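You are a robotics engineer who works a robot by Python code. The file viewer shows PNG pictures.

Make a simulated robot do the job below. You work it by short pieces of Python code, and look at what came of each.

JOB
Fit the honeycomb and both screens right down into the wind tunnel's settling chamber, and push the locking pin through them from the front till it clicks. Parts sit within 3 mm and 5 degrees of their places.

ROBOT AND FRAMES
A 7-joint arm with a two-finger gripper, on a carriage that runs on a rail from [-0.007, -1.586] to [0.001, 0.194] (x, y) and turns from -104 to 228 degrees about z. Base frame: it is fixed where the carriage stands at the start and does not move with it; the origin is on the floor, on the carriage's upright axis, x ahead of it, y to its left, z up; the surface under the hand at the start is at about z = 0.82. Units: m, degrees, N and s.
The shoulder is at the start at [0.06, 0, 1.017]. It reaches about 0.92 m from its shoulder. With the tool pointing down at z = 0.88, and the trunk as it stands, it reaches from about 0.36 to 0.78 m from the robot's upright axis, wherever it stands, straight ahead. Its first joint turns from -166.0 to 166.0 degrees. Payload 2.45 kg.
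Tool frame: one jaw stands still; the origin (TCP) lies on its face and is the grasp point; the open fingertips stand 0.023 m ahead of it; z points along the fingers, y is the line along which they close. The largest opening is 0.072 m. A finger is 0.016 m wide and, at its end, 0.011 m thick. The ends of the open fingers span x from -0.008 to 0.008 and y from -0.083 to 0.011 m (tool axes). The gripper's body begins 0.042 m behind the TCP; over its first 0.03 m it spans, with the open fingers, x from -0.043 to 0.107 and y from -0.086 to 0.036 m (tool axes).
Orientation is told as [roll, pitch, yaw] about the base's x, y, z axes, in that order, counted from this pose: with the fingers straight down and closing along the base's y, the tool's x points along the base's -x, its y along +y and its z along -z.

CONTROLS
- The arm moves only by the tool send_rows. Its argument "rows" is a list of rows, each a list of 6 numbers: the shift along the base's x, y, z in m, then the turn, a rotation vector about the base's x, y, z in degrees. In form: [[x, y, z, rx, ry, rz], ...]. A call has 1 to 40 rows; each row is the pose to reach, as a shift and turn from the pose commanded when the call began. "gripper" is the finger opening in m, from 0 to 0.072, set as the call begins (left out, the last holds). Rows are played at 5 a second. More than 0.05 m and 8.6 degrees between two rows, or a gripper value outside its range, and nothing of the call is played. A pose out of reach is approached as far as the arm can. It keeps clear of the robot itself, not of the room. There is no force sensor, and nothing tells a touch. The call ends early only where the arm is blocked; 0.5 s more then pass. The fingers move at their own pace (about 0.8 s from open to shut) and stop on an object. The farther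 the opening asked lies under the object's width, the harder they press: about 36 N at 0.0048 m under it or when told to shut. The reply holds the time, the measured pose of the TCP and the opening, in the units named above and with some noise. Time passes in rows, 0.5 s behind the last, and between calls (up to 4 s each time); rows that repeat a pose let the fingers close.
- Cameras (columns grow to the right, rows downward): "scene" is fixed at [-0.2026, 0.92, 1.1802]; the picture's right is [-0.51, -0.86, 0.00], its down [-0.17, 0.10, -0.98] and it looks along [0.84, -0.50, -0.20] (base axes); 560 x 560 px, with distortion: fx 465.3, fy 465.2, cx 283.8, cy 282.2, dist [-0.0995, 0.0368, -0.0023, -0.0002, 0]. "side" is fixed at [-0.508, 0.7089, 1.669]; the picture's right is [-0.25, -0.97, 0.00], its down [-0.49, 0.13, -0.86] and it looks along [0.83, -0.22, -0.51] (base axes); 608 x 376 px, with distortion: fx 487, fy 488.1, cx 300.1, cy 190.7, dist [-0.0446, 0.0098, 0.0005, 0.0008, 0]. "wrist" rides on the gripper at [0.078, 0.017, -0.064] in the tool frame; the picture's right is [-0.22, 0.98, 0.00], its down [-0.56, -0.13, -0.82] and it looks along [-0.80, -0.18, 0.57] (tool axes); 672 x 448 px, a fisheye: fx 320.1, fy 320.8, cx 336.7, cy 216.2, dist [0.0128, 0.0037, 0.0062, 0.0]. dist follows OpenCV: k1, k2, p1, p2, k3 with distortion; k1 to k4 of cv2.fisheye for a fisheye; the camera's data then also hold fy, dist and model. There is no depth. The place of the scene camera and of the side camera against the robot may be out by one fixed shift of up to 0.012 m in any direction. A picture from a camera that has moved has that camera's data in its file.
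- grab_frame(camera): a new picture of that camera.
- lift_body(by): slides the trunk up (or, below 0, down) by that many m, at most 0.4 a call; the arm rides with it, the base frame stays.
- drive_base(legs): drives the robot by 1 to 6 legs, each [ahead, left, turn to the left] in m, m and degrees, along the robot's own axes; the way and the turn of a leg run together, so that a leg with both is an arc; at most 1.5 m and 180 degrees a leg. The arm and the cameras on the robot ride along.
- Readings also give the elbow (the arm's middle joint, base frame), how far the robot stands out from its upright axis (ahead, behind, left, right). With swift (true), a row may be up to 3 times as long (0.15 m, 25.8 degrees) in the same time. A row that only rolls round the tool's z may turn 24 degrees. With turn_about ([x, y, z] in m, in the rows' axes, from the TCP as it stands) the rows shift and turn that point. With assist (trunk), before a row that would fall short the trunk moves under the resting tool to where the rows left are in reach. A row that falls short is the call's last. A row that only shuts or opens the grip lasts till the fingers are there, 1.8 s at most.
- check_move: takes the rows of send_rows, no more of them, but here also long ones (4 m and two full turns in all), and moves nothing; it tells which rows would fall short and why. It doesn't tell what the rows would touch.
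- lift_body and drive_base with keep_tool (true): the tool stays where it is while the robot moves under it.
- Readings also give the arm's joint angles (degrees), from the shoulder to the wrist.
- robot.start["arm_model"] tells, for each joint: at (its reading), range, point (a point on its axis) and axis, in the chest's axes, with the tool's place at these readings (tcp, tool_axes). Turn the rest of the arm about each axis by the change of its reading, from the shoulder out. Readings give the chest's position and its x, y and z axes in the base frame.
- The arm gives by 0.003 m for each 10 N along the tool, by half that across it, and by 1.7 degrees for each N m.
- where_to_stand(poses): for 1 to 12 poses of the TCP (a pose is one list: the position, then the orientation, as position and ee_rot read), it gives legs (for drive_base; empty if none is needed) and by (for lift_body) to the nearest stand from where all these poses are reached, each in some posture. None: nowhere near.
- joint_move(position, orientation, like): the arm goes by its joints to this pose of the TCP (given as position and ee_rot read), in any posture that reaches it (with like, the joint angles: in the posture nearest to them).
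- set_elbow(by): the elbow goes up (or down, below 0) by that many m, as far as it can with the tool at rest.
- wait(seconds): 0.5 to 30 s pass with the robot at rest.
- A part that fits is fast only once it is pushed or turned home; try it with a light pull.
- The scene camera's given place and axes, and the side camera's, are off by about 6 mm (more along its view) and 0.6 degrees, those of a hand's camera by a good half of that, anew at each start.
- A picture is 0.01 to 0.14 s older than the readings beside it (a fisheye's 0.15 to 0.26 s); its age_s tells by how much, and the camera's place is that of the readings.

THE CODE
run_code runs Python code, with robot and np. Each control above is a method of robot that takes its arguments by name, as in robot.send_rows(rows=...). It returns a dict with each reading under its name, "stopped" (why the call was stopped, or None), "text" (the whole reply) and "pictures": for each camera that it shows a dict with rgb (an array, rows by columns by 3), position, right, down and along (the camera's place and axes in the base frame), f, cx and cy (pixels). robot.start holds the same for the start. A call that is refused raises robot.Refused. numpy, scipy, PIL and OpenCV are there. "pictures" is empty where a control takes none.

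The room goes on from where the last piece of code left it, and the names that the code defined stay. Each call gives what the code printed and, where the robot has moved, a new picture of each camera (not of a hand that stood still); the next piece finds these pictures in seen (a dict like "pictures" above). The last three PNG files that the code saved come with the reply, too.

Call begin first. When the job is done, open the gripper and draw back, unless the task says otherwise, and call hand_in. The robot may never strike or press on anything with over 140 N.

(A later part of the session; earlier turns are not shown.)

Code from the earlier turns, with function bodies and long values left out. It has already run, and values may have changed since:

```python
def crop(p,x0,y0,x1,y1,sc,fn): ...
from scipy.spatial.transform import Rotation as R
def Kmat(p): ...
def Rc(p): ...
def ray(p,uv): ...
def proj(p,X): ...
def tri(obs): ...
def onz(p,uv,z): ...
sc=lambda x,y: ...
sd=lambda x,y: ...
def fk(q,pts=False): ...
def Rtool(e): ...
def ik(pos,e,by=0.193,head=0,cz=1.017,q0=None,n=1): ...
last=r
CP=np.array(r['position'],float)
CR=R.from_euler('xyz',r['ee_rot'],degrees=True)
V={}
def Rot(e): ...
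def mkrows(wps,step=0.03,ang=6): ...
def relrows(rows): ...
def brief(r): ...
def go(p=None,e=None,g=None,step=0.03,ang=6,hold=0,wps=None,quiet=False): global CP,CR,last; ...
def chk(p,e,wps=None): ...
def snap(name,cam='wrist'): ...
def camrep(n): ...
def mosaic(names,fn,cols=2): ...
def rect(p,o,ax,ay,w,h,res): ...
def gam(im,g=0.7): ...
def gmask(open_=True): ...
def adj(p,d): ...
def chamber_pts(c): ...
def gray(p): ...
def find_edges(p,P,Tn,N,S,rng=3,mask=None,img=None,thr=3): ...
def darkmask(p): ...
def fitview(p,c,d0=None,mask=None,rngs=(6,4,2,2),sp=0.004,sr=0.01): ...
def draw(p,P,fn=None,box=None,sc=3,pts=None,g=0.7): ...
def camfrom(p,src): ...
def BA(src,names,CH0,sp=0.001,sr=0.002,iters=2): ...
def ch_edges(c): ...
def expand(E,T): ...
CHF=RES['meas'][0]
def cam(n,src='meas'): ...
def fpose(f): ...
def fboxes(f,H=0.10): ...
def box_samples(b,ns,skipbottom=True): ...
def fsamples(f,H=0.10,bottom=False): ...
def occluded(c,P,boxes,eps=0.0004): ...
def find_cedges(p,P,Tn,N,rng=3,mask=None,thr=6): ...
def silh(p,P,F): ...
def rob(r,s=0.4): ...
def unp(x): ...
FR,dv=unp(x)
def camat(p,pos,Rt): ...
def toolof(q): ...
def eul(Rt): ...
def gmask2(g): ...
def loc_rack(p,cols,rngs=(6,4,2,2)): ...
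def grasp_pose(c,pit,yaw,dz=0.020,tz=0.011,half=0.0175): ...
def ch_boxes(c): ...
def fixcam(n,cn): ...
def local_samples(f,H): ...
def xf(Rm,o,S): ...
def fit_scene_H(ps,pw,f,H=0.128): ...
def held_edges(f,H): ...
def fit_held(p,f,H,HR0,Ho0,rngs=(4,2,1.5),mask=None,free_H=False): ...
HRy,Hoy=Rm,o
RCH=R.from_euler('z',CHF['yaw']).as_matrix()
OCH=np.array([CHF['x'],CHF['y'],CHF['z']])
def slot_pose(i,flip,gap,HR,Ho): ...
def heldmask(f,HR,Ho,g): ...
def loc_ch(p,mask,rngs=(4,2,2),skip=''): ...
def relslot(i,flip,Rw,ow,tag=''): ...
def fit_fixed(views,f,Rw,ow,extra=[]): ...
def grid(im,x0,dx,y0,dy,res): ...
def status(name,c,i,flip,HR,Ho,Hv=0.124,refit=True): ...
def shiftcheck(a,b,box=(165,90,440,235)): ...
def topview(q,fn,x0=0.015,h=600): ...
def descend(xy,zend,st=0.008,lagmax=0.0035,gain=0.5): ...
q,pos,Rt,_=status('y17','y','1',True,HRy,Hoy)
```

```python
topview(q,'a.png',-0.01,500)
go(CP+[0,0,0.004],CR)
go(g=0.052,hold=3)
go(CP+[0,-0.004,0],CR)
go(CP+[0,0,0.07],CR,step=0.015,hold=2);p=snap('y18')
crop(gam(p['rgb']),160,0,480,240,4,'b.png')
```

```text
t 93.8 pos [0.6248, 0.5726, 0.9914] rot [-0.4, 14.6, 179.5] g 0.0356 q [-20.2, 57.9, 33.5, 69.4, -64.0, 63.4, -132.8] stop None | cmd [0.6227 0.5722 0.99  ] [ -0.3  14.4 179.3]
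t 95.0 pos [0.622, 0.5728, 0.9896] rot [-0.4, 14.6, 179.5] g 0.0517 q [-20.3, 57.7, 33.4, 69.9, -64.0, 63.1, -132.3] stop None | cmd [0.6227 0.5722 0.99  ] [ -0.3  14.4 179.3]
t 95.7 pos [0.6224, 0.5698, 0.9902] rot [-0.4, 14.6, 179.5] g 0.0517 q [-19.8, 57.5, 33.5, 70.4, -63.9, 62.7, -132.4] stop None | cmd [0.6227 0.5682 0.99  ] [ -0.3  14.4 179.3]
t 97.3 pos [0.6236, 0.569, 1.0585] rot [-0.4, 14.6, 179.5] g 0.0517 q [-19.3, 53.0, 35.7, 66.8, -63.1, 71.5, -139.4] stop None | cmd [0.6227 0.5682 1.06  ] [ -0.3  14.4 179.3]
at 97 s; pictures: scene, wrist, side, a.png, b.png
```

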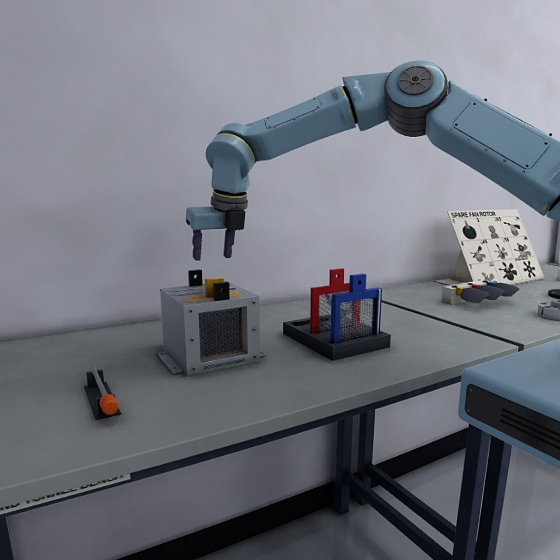

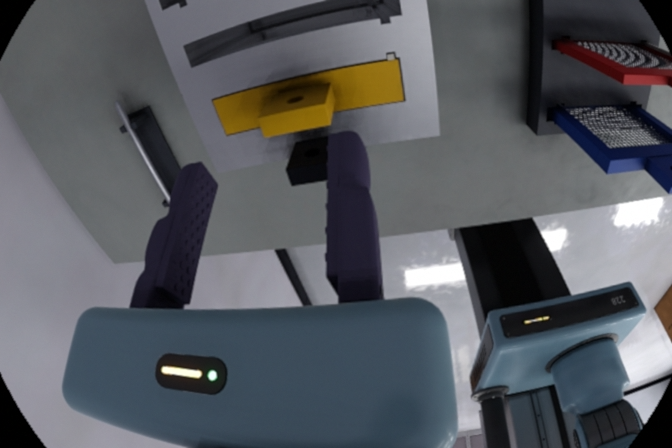

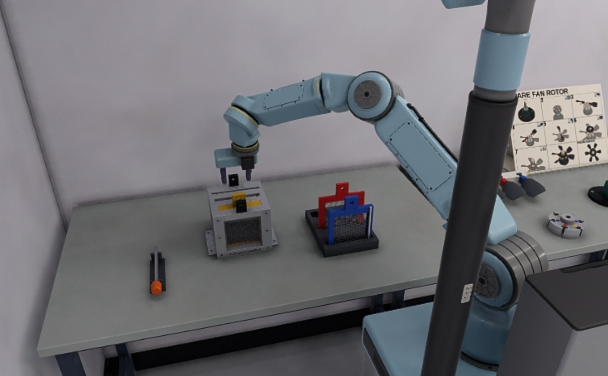

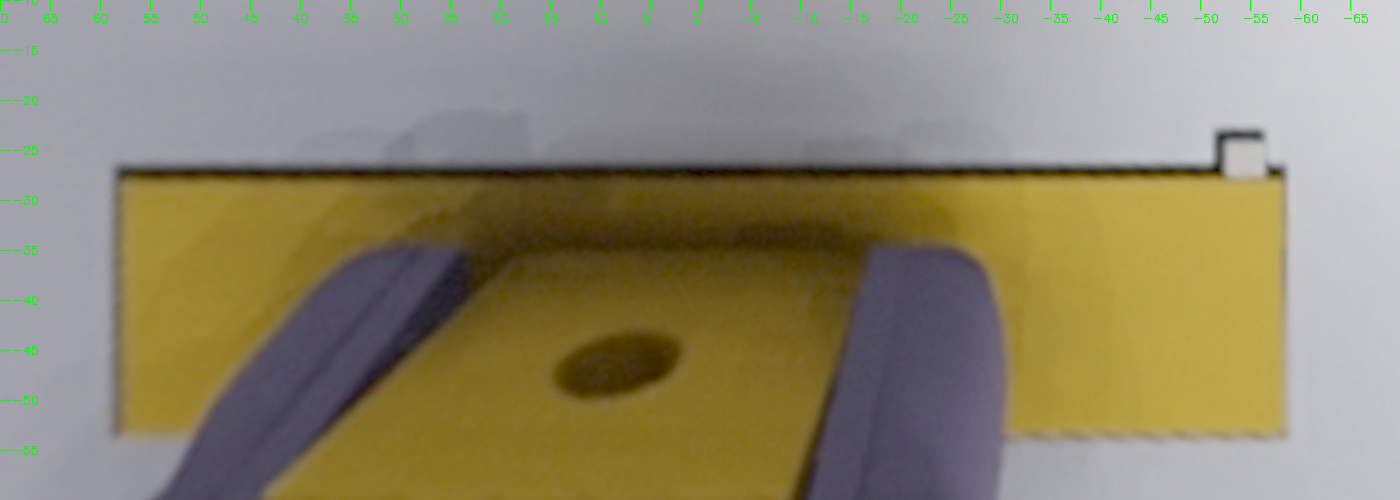

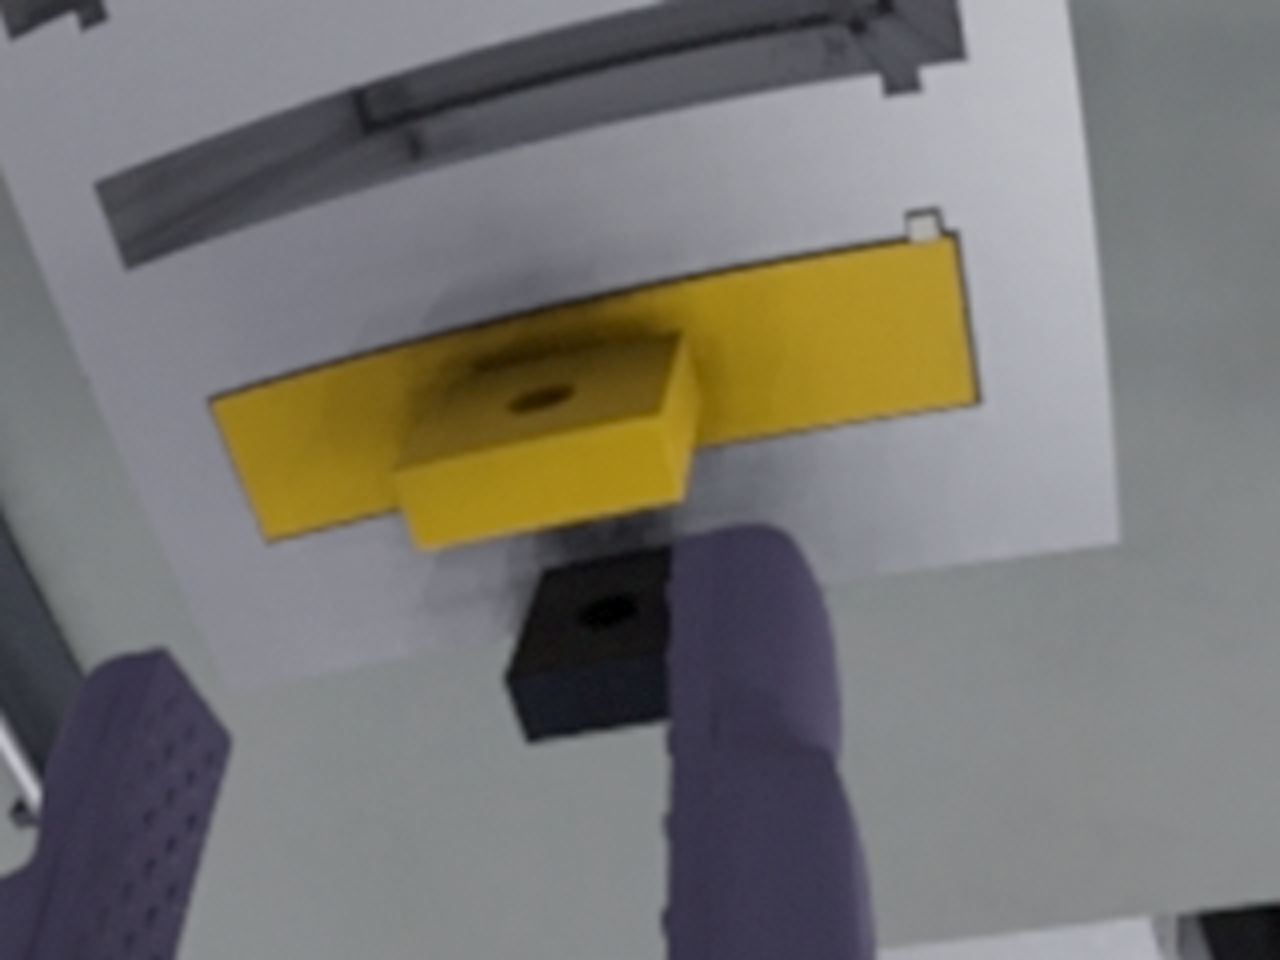

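```python
Rf=RCH;of=OCH+RCH@np.array([CHF['x1'],0,0])
INS=[(Rf,of,np.array([-0.0055,-0.018,0]),np.array([0.0055,0.018,0.036]))]
gp,ge=grasp_pose('b',17,180,half=0.0178);print(gp,ge)
W=[([0.60,0.50,1.075],ge),(gp+[0,-0.005,0.085],ge),(gp+[0,-0.005,0.045],ge)]
chk(None,None,W+[(gp,ge)])
go(wps=W,g=0.055,step=0.025,hold=3);p=snap('gb1')
q,pos,Rt,PP=loc_rack(p,'br');draw(q,PP,'a.png',(140,0,500,240),3);
```

```text
[0.5377 0.2841 0.9864] [0, 17, np.float64(179.66768447882413)]
every row is in reach
t 101.0 pos [0.5385, 0.2794, 1.0302] rot [-0.1, 16.8, 179.7] g 0.0548 q [16.1, 31.4, 36.8, 118.3, -60.7, 32.9, -129.1] stop None | cmd [0.5377 0.2791 1.0314] [  0.   17.  179.7]
vision tool [0.5377 0.2798 1.0321] [ -0.16  16.78 179.51] vis-meas [-0.8  0.4  1.9] n 69
at 101 s; pictures: scene, wrist, side, a.png
```

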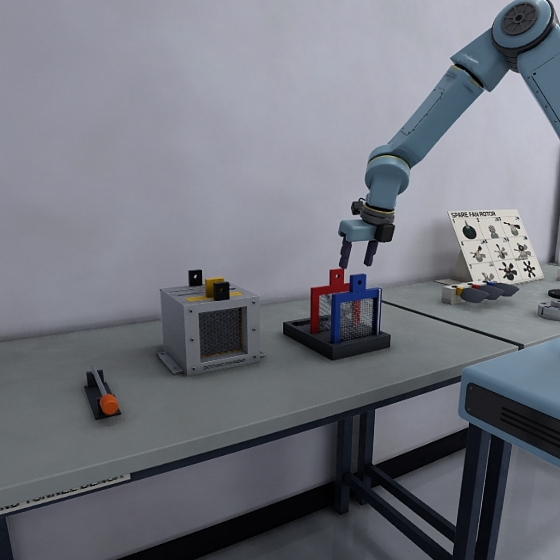

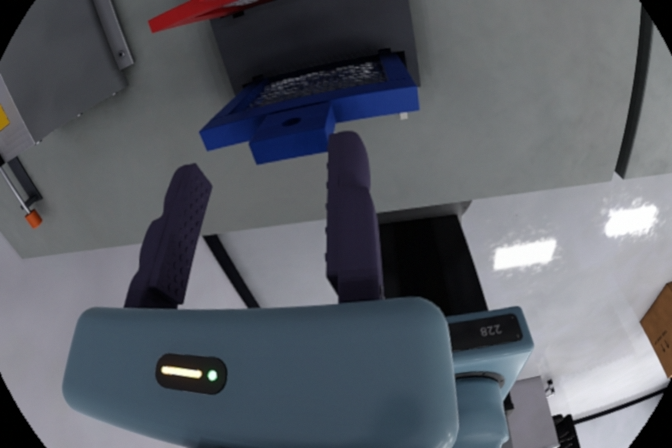

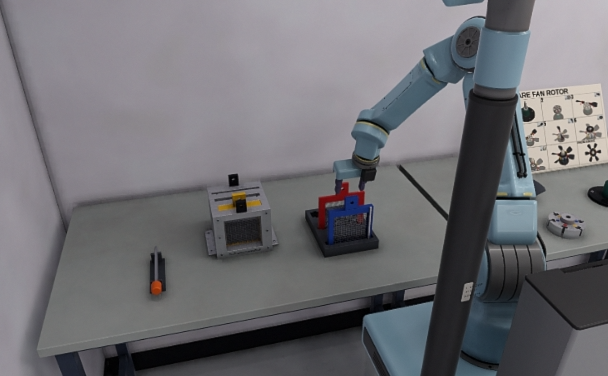

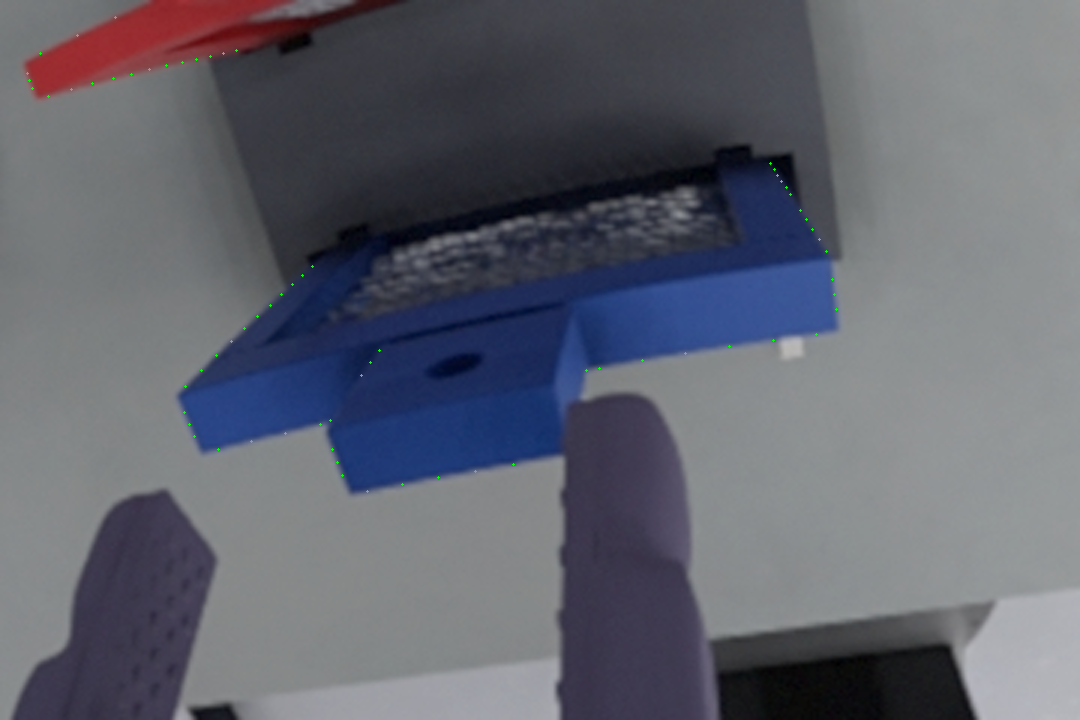

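```python
go(gp+[0,-0.0045,-0.0015],ge,step=0.012,hold=3);p=snap('gb2')
q,pos,Rt,PP=loc_rack(p,'b');print('target',gp)
go(CP+(gp-pos)+[0,-0.0004,-0.0005],ge,hold=3);p=snap('gb3')
q,pos,Rt,PP=loc_rack(p,'b');draw(q,PP,'a.png',(100,0,500,260),3);
```

```text
t 102.5 pos [0.539, 0.2797, 0.985] rot [-0.1, 16.8, 179.7] g 0.0548 q [11.2, 35.5, 30.5, 119.7, -69.2, 27.0, -117.6] stop None | cmd [0.5377 0.2796 0.9849] [  0.   17.  179.7]
vision tool [0.5383 0.2799 0.9872] [ -0.21  16.72 179.56] vis-meas [-0.7  0.2  2.2] n 44
target [0.5377 0.2841 0.9864]
t 103.4 pos [0.5388, 0.2848, 0.9839] rot [-0.1, 16.8, 179.7] g 0.0548 q [10.4, 35.6, 30.1, 119.7, -69.6, 26.9, -116.6] stop None | cmd [0.5371 0.2833 0.9836] [  0.   17.  179.7]
vision tool [0.5374 0.2835 0.9858] [ -0.18  16.79 179.6 ] vis-meas [-1.4 -1.3  1.9] n 43
at 104 s; pictures: scene, wrist, side, a.png
```

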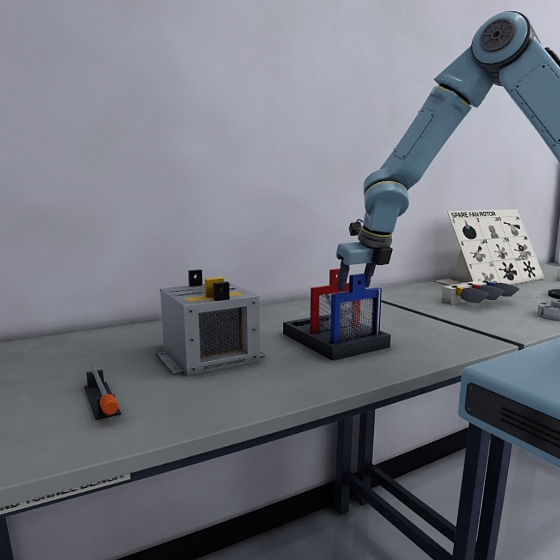

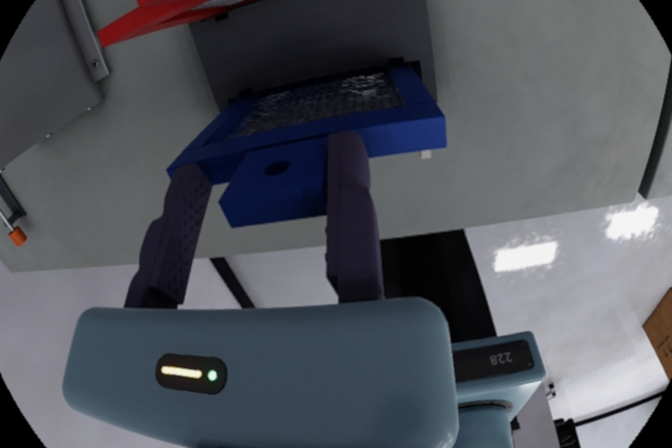

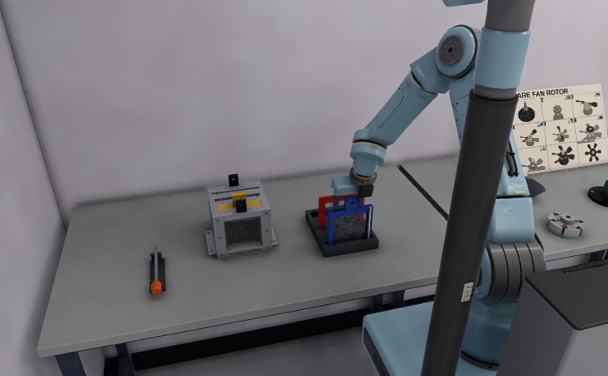

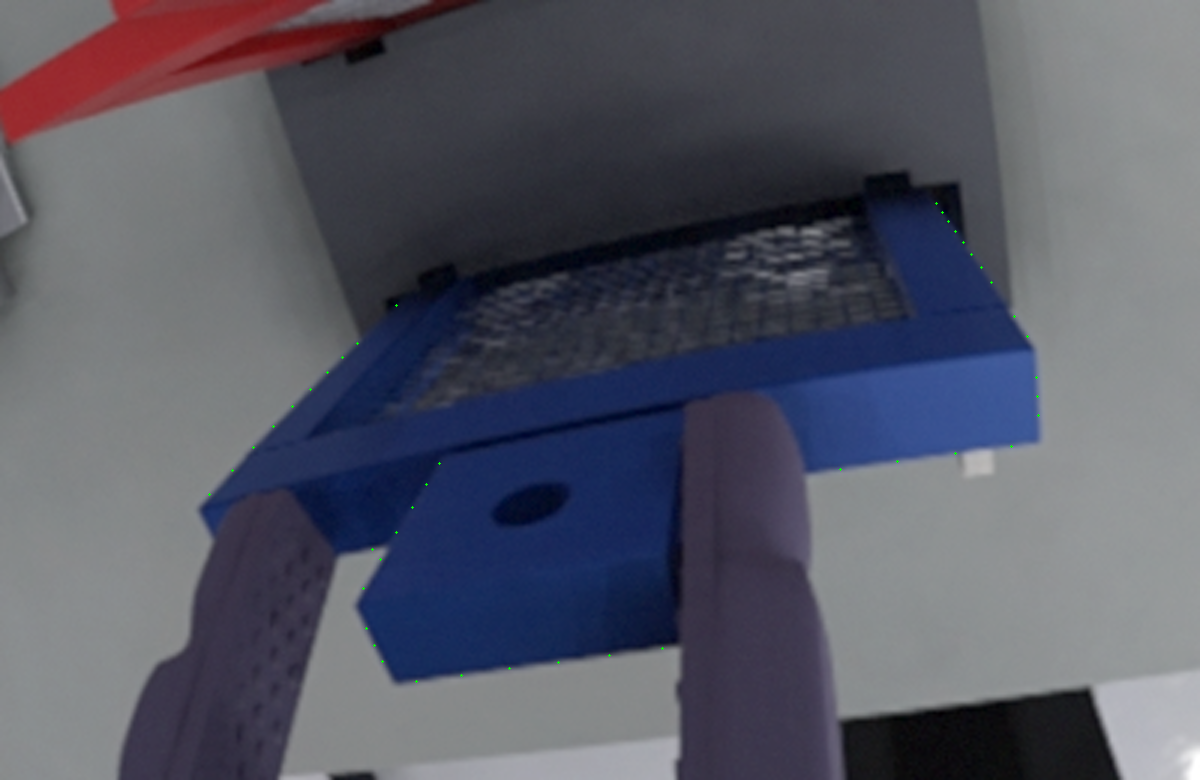

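```python
go(g=0.039,hold=2)
go(g=0.0,hold=4);p=snap('gb4');q4,pos4,Rt4,PP=loc_rack(p,'b')
RZ=R.from_euler('z',180,degrees=True).as_matrix()
Rm,o=fpose(FR['b']);HR=Rt4.T@Rm@RZ;Ho=Rt4.T@(o-pos4);print(Ho,R.from_matrix(HR).as_euler('xyz',degrees=True))
go(CP+[0,0,0.012],step=0.004,hold=1)
go(CP+[0,0,0.04],step=0.008,hold=2);p=snap('gb6')
go([0.545,0.285,1.175],step=0.015,hold=2);p=snap('gb7');ps=snap('s_b7','scene')
mosaic(['gb4','gb6'],'a.png');crop(gam(ps['rgb']),310,150,410,290,7,'b.png')
```

```text
t 104.7 pos [0.5388, 0.2848, 0.9839] rot [-0.1, 16.8, 179.7] g 0.0388 q [10.4, 35.6, 30.2, 119.7, -69.6, 26.9, -116.7] stop None | cmd [0.5371 0.2833 0.9836] [  0.   17.  179.7]
t 106.3 pos [0.5388, 0.2848, 0.9839] rot [-0.1, 16.8, 179.7] g 0.0353 q [10.4, 35.6, 30.1, 119.7, -69.6, 26.9, -116.6] stop None | cmd [0.5371 0.2833 0.9836] [  0.   17.  179.7]
vision tool [0.5378 0.2839 0.9858] [ -0.1   16.72 179.62] vis-meas [-1.  -0.9  1.9] n 36
[-0.0056 -0.0179  0.0296] [-179.8693   16.814   179.9554]
t 107.4 pos [0.5383, 0.2847, 0.9944] rot [-0.1, 16.8, 179.7] g 0.0353 q [11.8, 34.6, 32.0, 119.6, -67.6, 28.4, -119.4] stop None | cmd [0.5371 0.2833 0.9956] [  0.   17.  179.7]
t 109.1 pos [0.5378, 0.2832, 1.0356] rot [-0.1, 16.8, 179.7] g 0.0353 q [16.7, 31.1, 38.2, 118.1, -60.8, 34.1, -129.2] stop None | cmd [0.5371 0.2833 1.0356] [  0.   17.  179.7]
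t 111.6 pos [0.5451, 0.2852, 1.1766] rot [-0.1, 16.8, 179.7] g 0.0353 q [27.3, 21.6, 51.7, 105.8, -45.8, 56.1, -156.2] stop None | cmd [0.545 0.285 1.175] [  0.   17.  179.7]
at 112 s; pictures: scene, wrist, side, a.png, b.png
```

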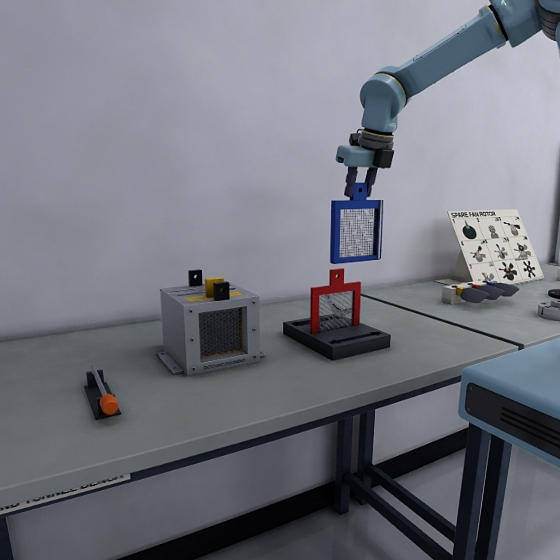

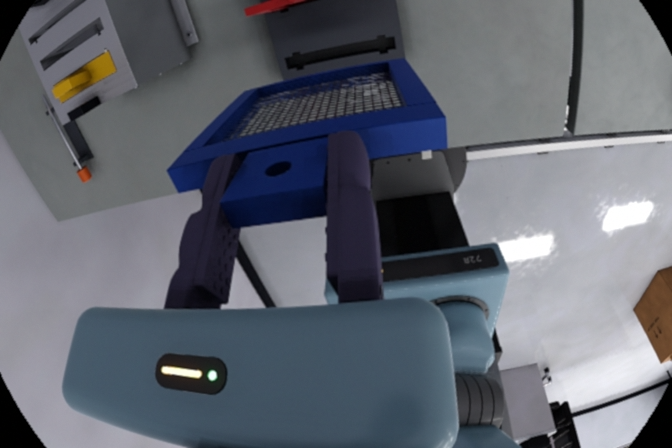

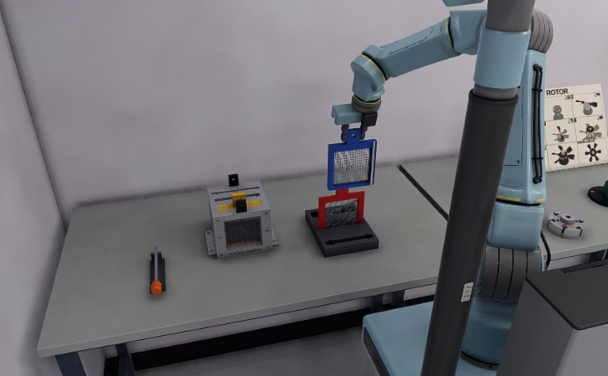

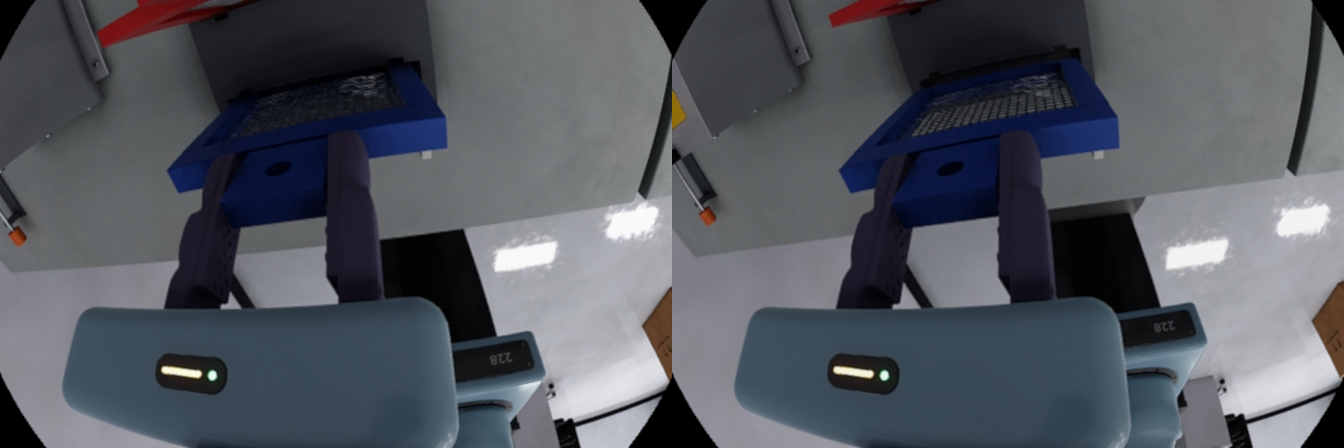

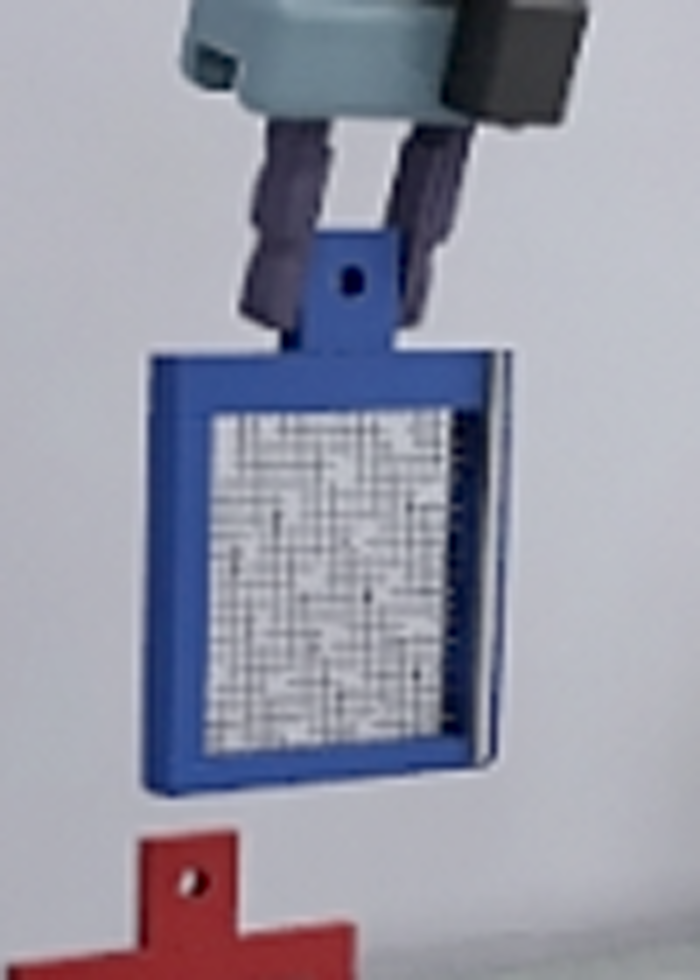

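```python
go([0.50,0.42,1.17],step=0.02,hold=2);p=snap('gb8');ps=snap('s_b8','scene')
fit_scene_H(ps,p,FR['b'])
def held_edges(f,H):
    t,w,tt,tw,th=f['t'],f['w'],f['tt'],f['tw'],f['th'];E=[]
    def L(a,b,n): E.append((a,b,[0,0,1],0,n))
    L([-t,-w+.004,0],[-t,-0.03,0],5);L([-t,0.03,0],[-t,w-.012,0],5)
    L([t,-w+.004,0],[t,-0.036,0],5);L([t,0.036,0],[t,w-.014,0],5)
    L([-t+.002,-w,0],[t-.002,-w,0],4);L([-t+.002,w,0],[t-.002,w,0],4)
    L([-t,-w,-.004],[-t,-w,-H+.008],18)
    L([-t,w,-.004],[-t,w,-H+.008],18)
    L([-t,-w+.008,-H],[-t,w-.018,-H],24)
    L([tt,-tw+.003,th],[tt,tw-.003,th],8);L([-tt+.002,-tw,th],[tt-.002,-tw,th],3)
    return expand(E,lambda P:P)
for n in ('gb7','gb8'):
    fit_held(V[n],FR['b'],0.127,HR,Ho,free_H=True)
    Rm,o,PP,q=fit_held(V[n],FR['b'],0.127,HR,Ho)
draw(q,PP,'a.png',(150,30,460,240),4);
```

```text
t 114.0 pos [0.4982, 0.4225, 1.1693] rot [-0.1, 16.8, 179.7] g 0.0353 q [6.4, 22.9, 49.4, 104.9, -52.4, 60.3, -136.3] stop None | cmd [0.5  0.42 1.17] [  0.   17.  179.7]
shift [-0.4  2.5 -1. ] [-0.51  0.11 -0.37] H 127.1 51 frame up axis [0.0022 0.0097 1.    ]
held: shift [ 0.   0.  -0.1] rot [-0.01 -0.11 -0.16] H 121.3 86 0.32
held: shift [-0.1 -0.   0.4] rot [ 0.25 -0.58 -0.23] H 127.0 87 0.38
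held: shift [0.1 0.1 0. ] rot [-0.02 -0.12 -0.16] H 123.7 86 0.25
held: shift [-0.1  0.1  0.3] rot [ 0.09 -0.42 -0.19] H 127.0 86 0.35
at 114 s; pictures: scene, wrist, side, a.png
```

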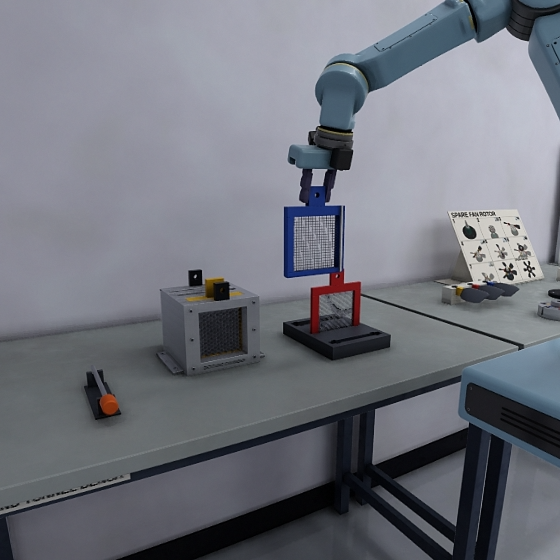

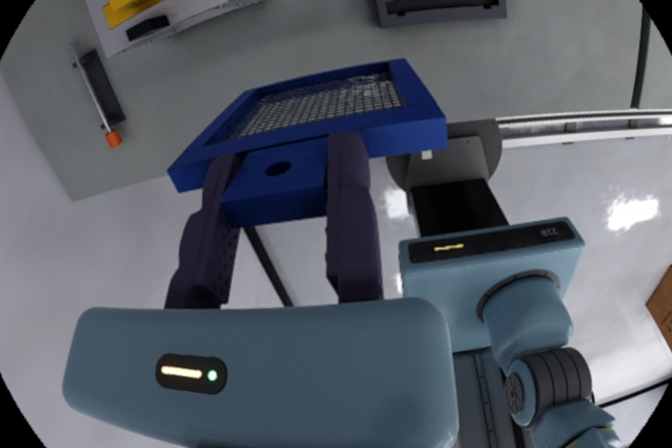

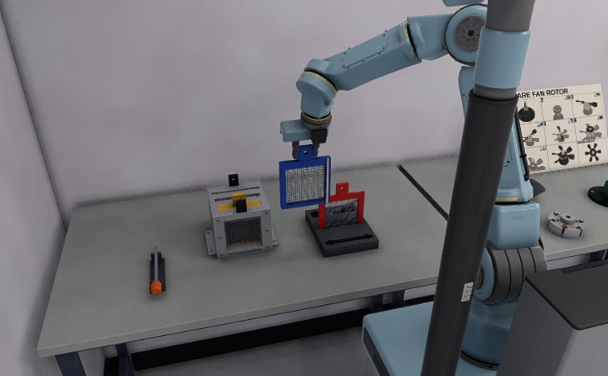

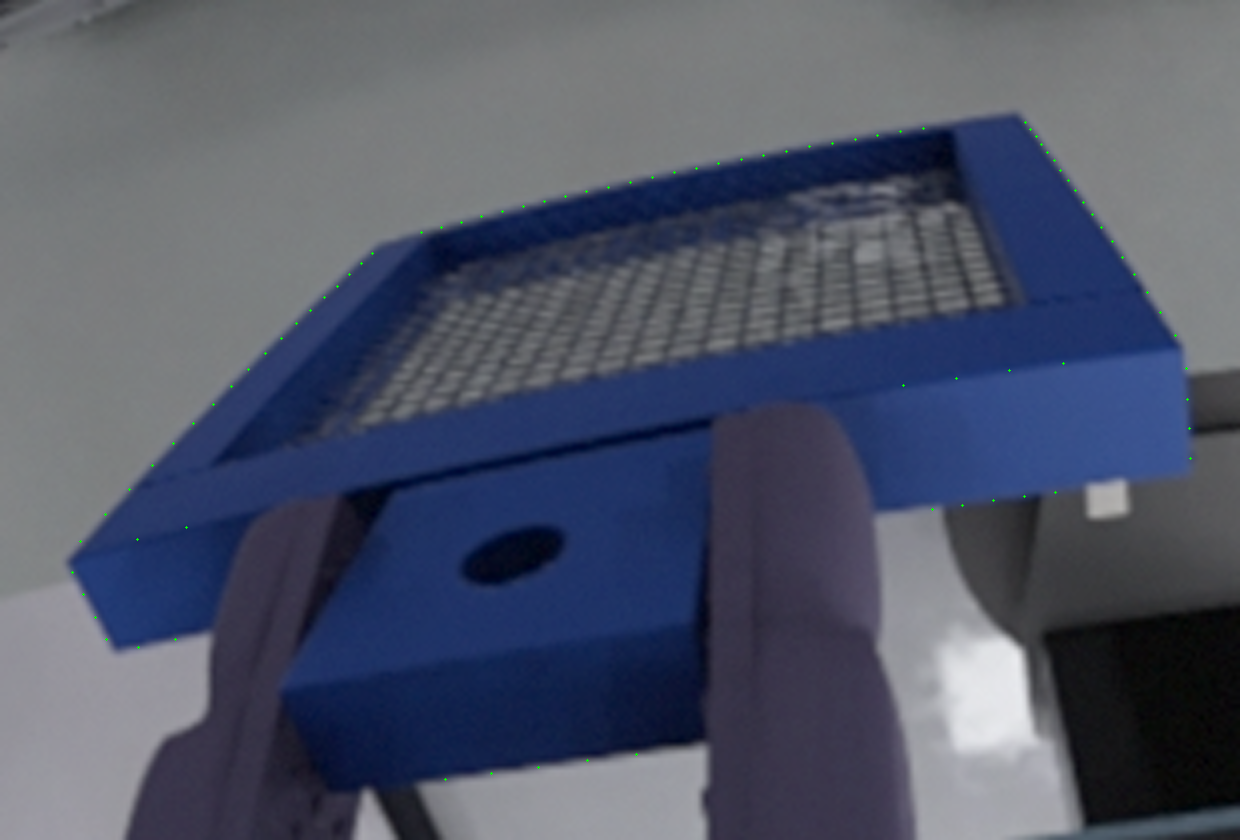

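```python
HRb,Hob,PP,q=fit_held(V['gb8'],FR['b'],0.1255,HR,Ho)
tp,tr=slot_pose('2',True,0.010,HRb,Hob);print(tp,tr.as_euler('xyz',degrees=True))
W=[([tp[0],0.42,1.17],tr),(tp+[0,-0.12,0.015],tr),(tp+[0,0,0.012],tr),(tp,tr)]
chk(None,None,W)
go(wps=W[:3],step=0.02);go(tp,tr,step=0.005,hold=3)
q,pos,Rt,_=status('b10','b','2',True,HRb,Hob)
topview(q,'a.png',0.06,650)
```

```text
held: shift [-0.   0.1  0.2] rot [ 0.02 -0.28 -0.19] H 125.5 86 0.31
[0.669  0.5731 1.1275] [ -0.1715  17.0949 179.7116]
every row is in reach
t 118.3 pos [0.6706, 0.5735, 1.14] rot [0.0, 16.8, 179.7] g 0.0353 q [-23.7, 56.6, 34.4, 42.7, -67.0, 89.4, -157.8] stop None | cmd [0.669  0.5731 1.1395] [ -0.2  17.1 179.7]
t 119.5 pos [0.6695, 0.5735, 1.1279] rot [-0.1, 16.8, 179.7] g 0.0353 q [-22.9, 56.4, 34.8, 45.6, -66.6, 86.7, -155.4] stop None | cmd [0.669  0.5731 1.1275] [ -0.2  17.1 179.7]
tool [0.6693 0.5732 1.1277] [ -0.08  16.79 179.63] vis-meas [-0.2 -0.3 -0.2] n 45 0.51
wrist bottom [-0.6 -0.1 10.2] top [  0.1   0.1 138.2] rpy [-0.09  0.3  -0.11]
at 120 s; pictures: scene, wrist, side, a.png
```

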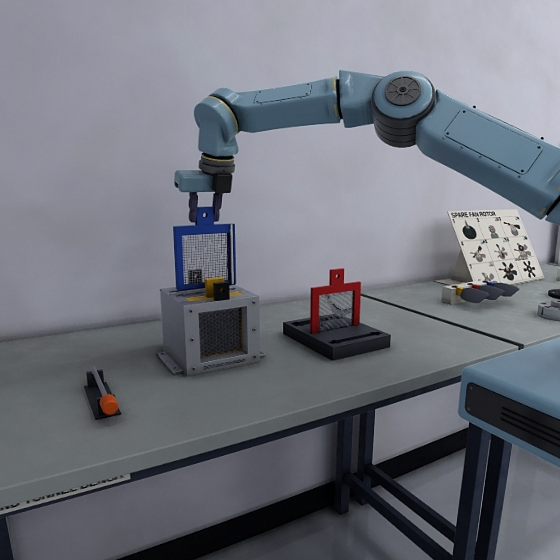

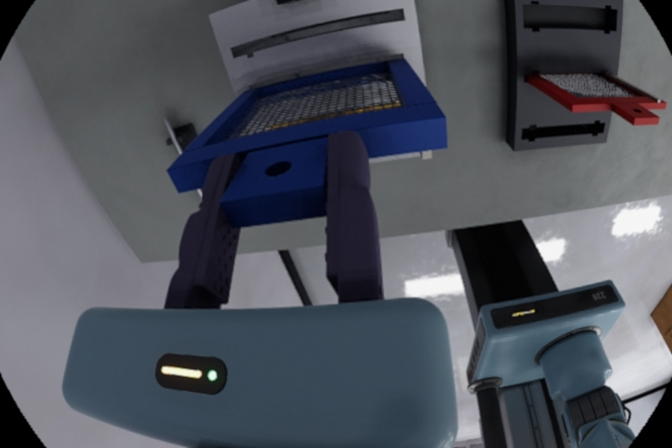

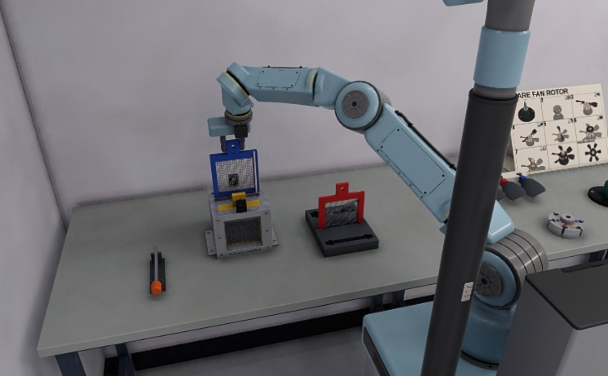

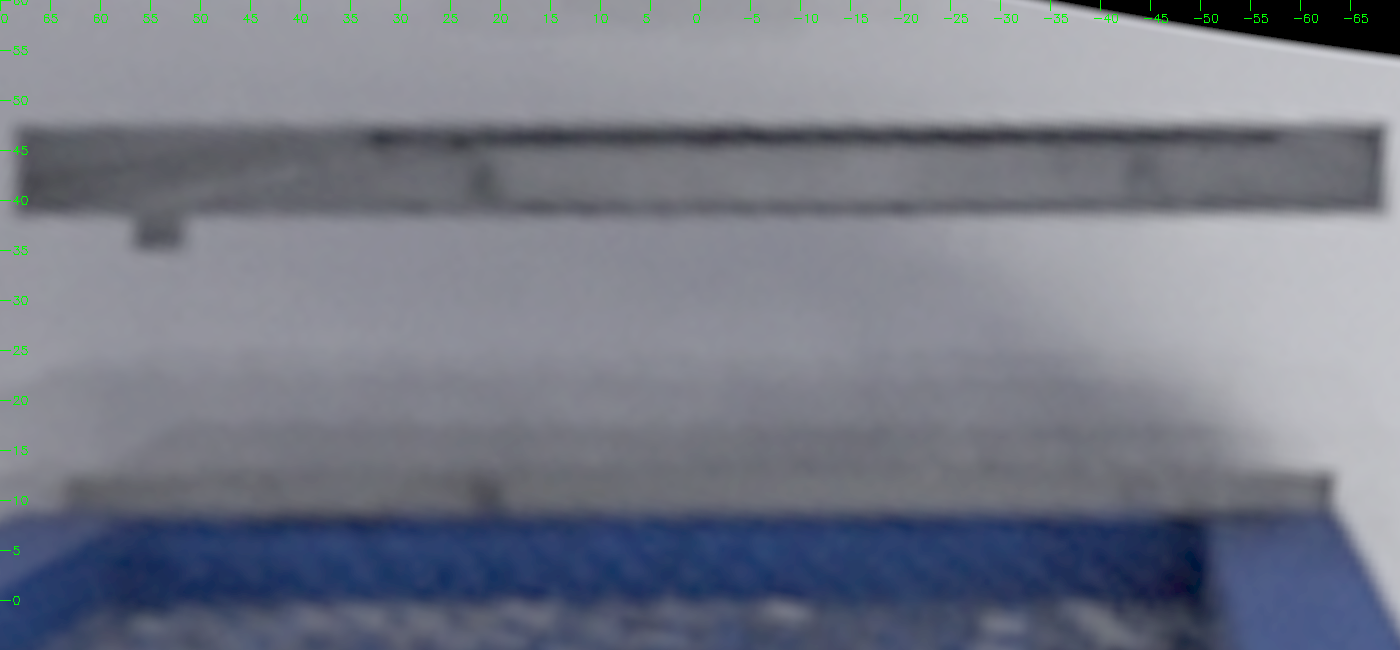

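```python
def correct(bot,top,e,gap,bx=0,by=0,rot=True,gain=1.0):
    # rotate the frame upright about its bottom centre and move the bottom to (bx,by,gap)
    dR=R.from_matrix(RCH)*R.from_euler('xyz',e,degrees=True).inv()*R.from_matrix(RCH.T) if rot else R.identity()
    lever=np.array([0,0,0.157])
    d=RCH@(np.array([bx,by,gap])-bot)*[gain,gain,1]+(dR.apply(lever)-lever)
    go(CP+d,dR*CR,step=0.003,hold=3)
correct(*_,0.004)
q,pos,Rt,_=status('b11','b','2',True,HRb,Hob)
topview(q,'a.png',0.05,550)
```

```text
t 120.8 pos [0.6702, 0.5737, 1.1209] rot [-0.1, 17.4, 179.5] g 0.0353 q [-22.4, 56.1, 35.0, 47.8, -66.5, 84.2, -153.3] stop None | cmd [0.6688 0.573  1.1213] [ -0.3  17.4 179.8]
tool [0.6697 0.5729 1.121 ] [ -0.05  17.37 179.53] vis-meas [-0.5 -0.8  0.1] n 50 0.4
wrist bottom [ 1.4 -0.5  3.6] top [  0.8  -0.3 131.6] rpy [-0.11 -0.27 -0.22]
at 121 s; pictures: scene, wrist, side, a.png
```

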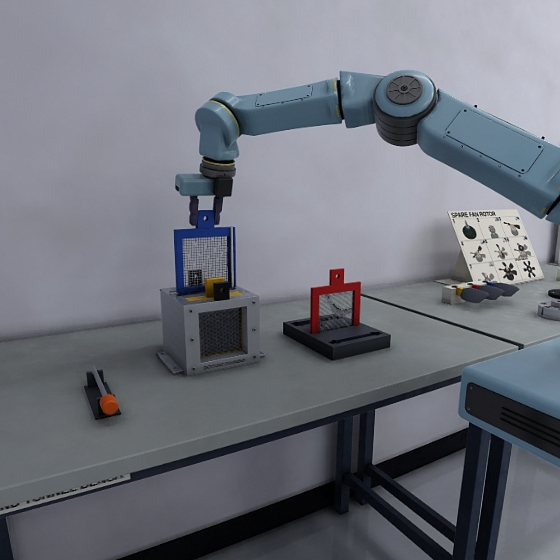

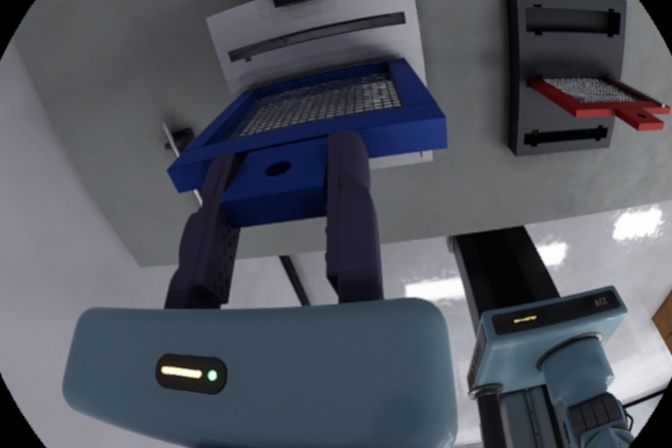

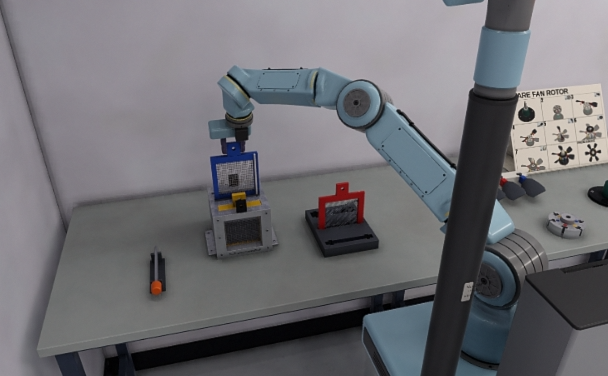

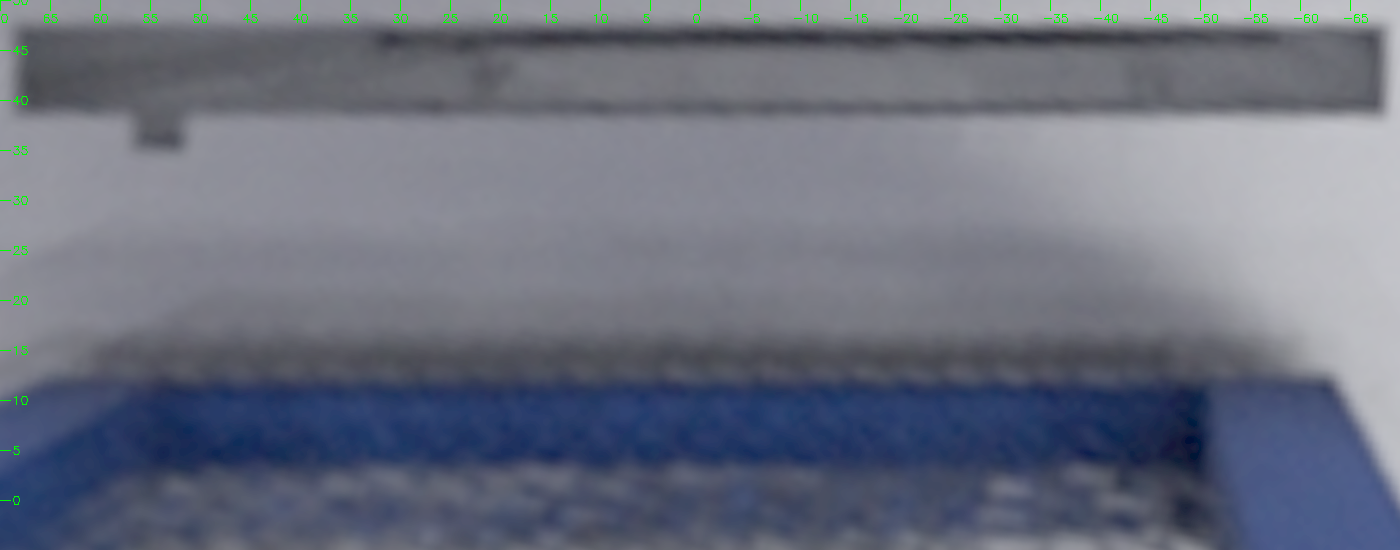

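```python
correct(*_,0.003,bx=0.0002,rot=False)
q,pos,Rt,_=status('b12','b','2',True,HRb,Hob)
topview(q,'a.png',0.05,550)
```

```text
t 121.7 pos [0.6692, 0.5738, 1.1207] rot [-0.1, 17.4, 179.5] g 0.0353 q [-22.4, 56.0, 35.0, 48.3, -66.5, 83.9, -152.8] stop None | cmd [0.6676 0.5735 1.1207] [ -0.3  17.4 179.8]
tool [0.668  0.5739 1.1203] [ -0.1   17.35 179.5 ] vis-meas [-1.2  0.1 -0.4] n 45 0.37
wrist bottom [-0.3  0.6  2.9] top [ -0.8   0.7 130.9] rpy [-0.07 -0.25 -0.23]
at 122 s; pictures: scene, wrist, side, a.png
```

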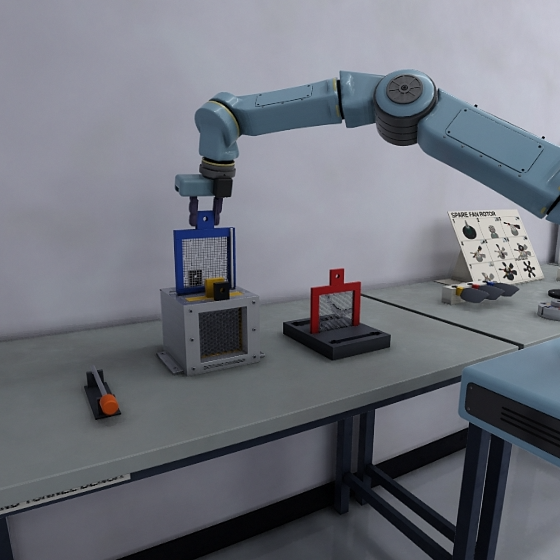

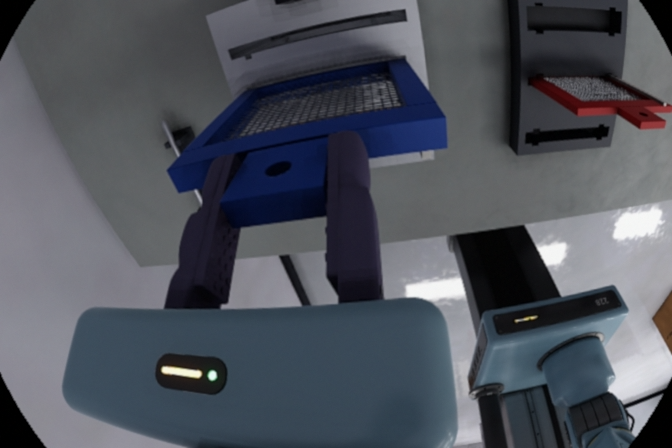

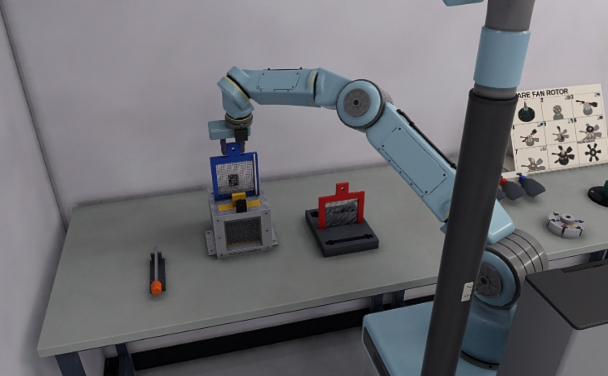

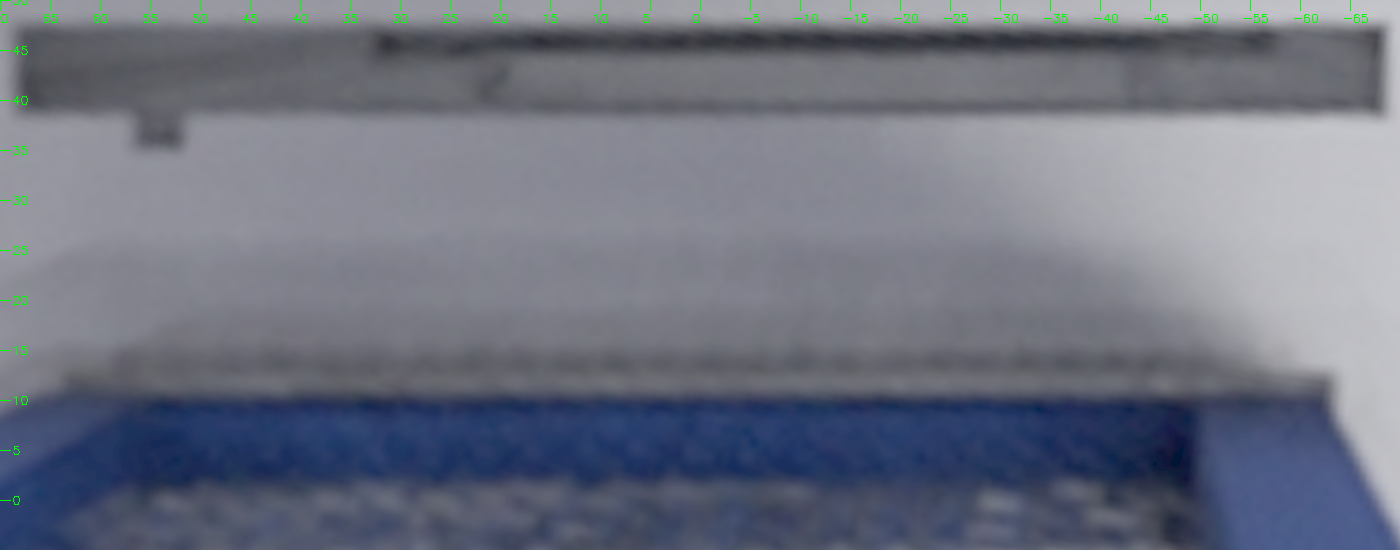

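```python
go(CP+[0.0005,-0.0004,0],CR)
go(CP+[0,0,-0.007],CR,step=0.0015,hold=2)
q,pos,Rt,_=status('b13','b','2',True,HRb,Hob)
topview(q,'a.png',0.05,550)
```

```text
t 122.0 pos [0.6692, 0.5738, 1.1207] rot [-0.1, 17.4, 179.5] g 0.0353 q [-22.4, 56.0, 35.0, 48.3, -66.5, 83.9, -152.8] stop None | cmd [0.6681 0.5731 1.1207] [ -0.3  17.4 179.8]
t 123.5 pos [0.6691, 0.5742, 1.1125] rot [0.0, 17.4, 179.5] g 0.0353 q [-22.2, 56.2, 35.0, 49.2, -66.4, 82.9, -151.9] stop None | cmd [0.6681 0.5731 1.1137] [ -0.3  17.4 179.8]
tool [0.6683 0.5737 1.113 ] [  0.01  17.37 179.55] vis-meas [-0.8 -0.5  0.5] n 51 0.38
wrist bottom [ 0.1  0.1 -4.5] top [ -0.5   0.5 123.5] rpy [-0.18 -0.27 -0.22]
at 124 s; pictures: scene, wrist, side, a.png
```

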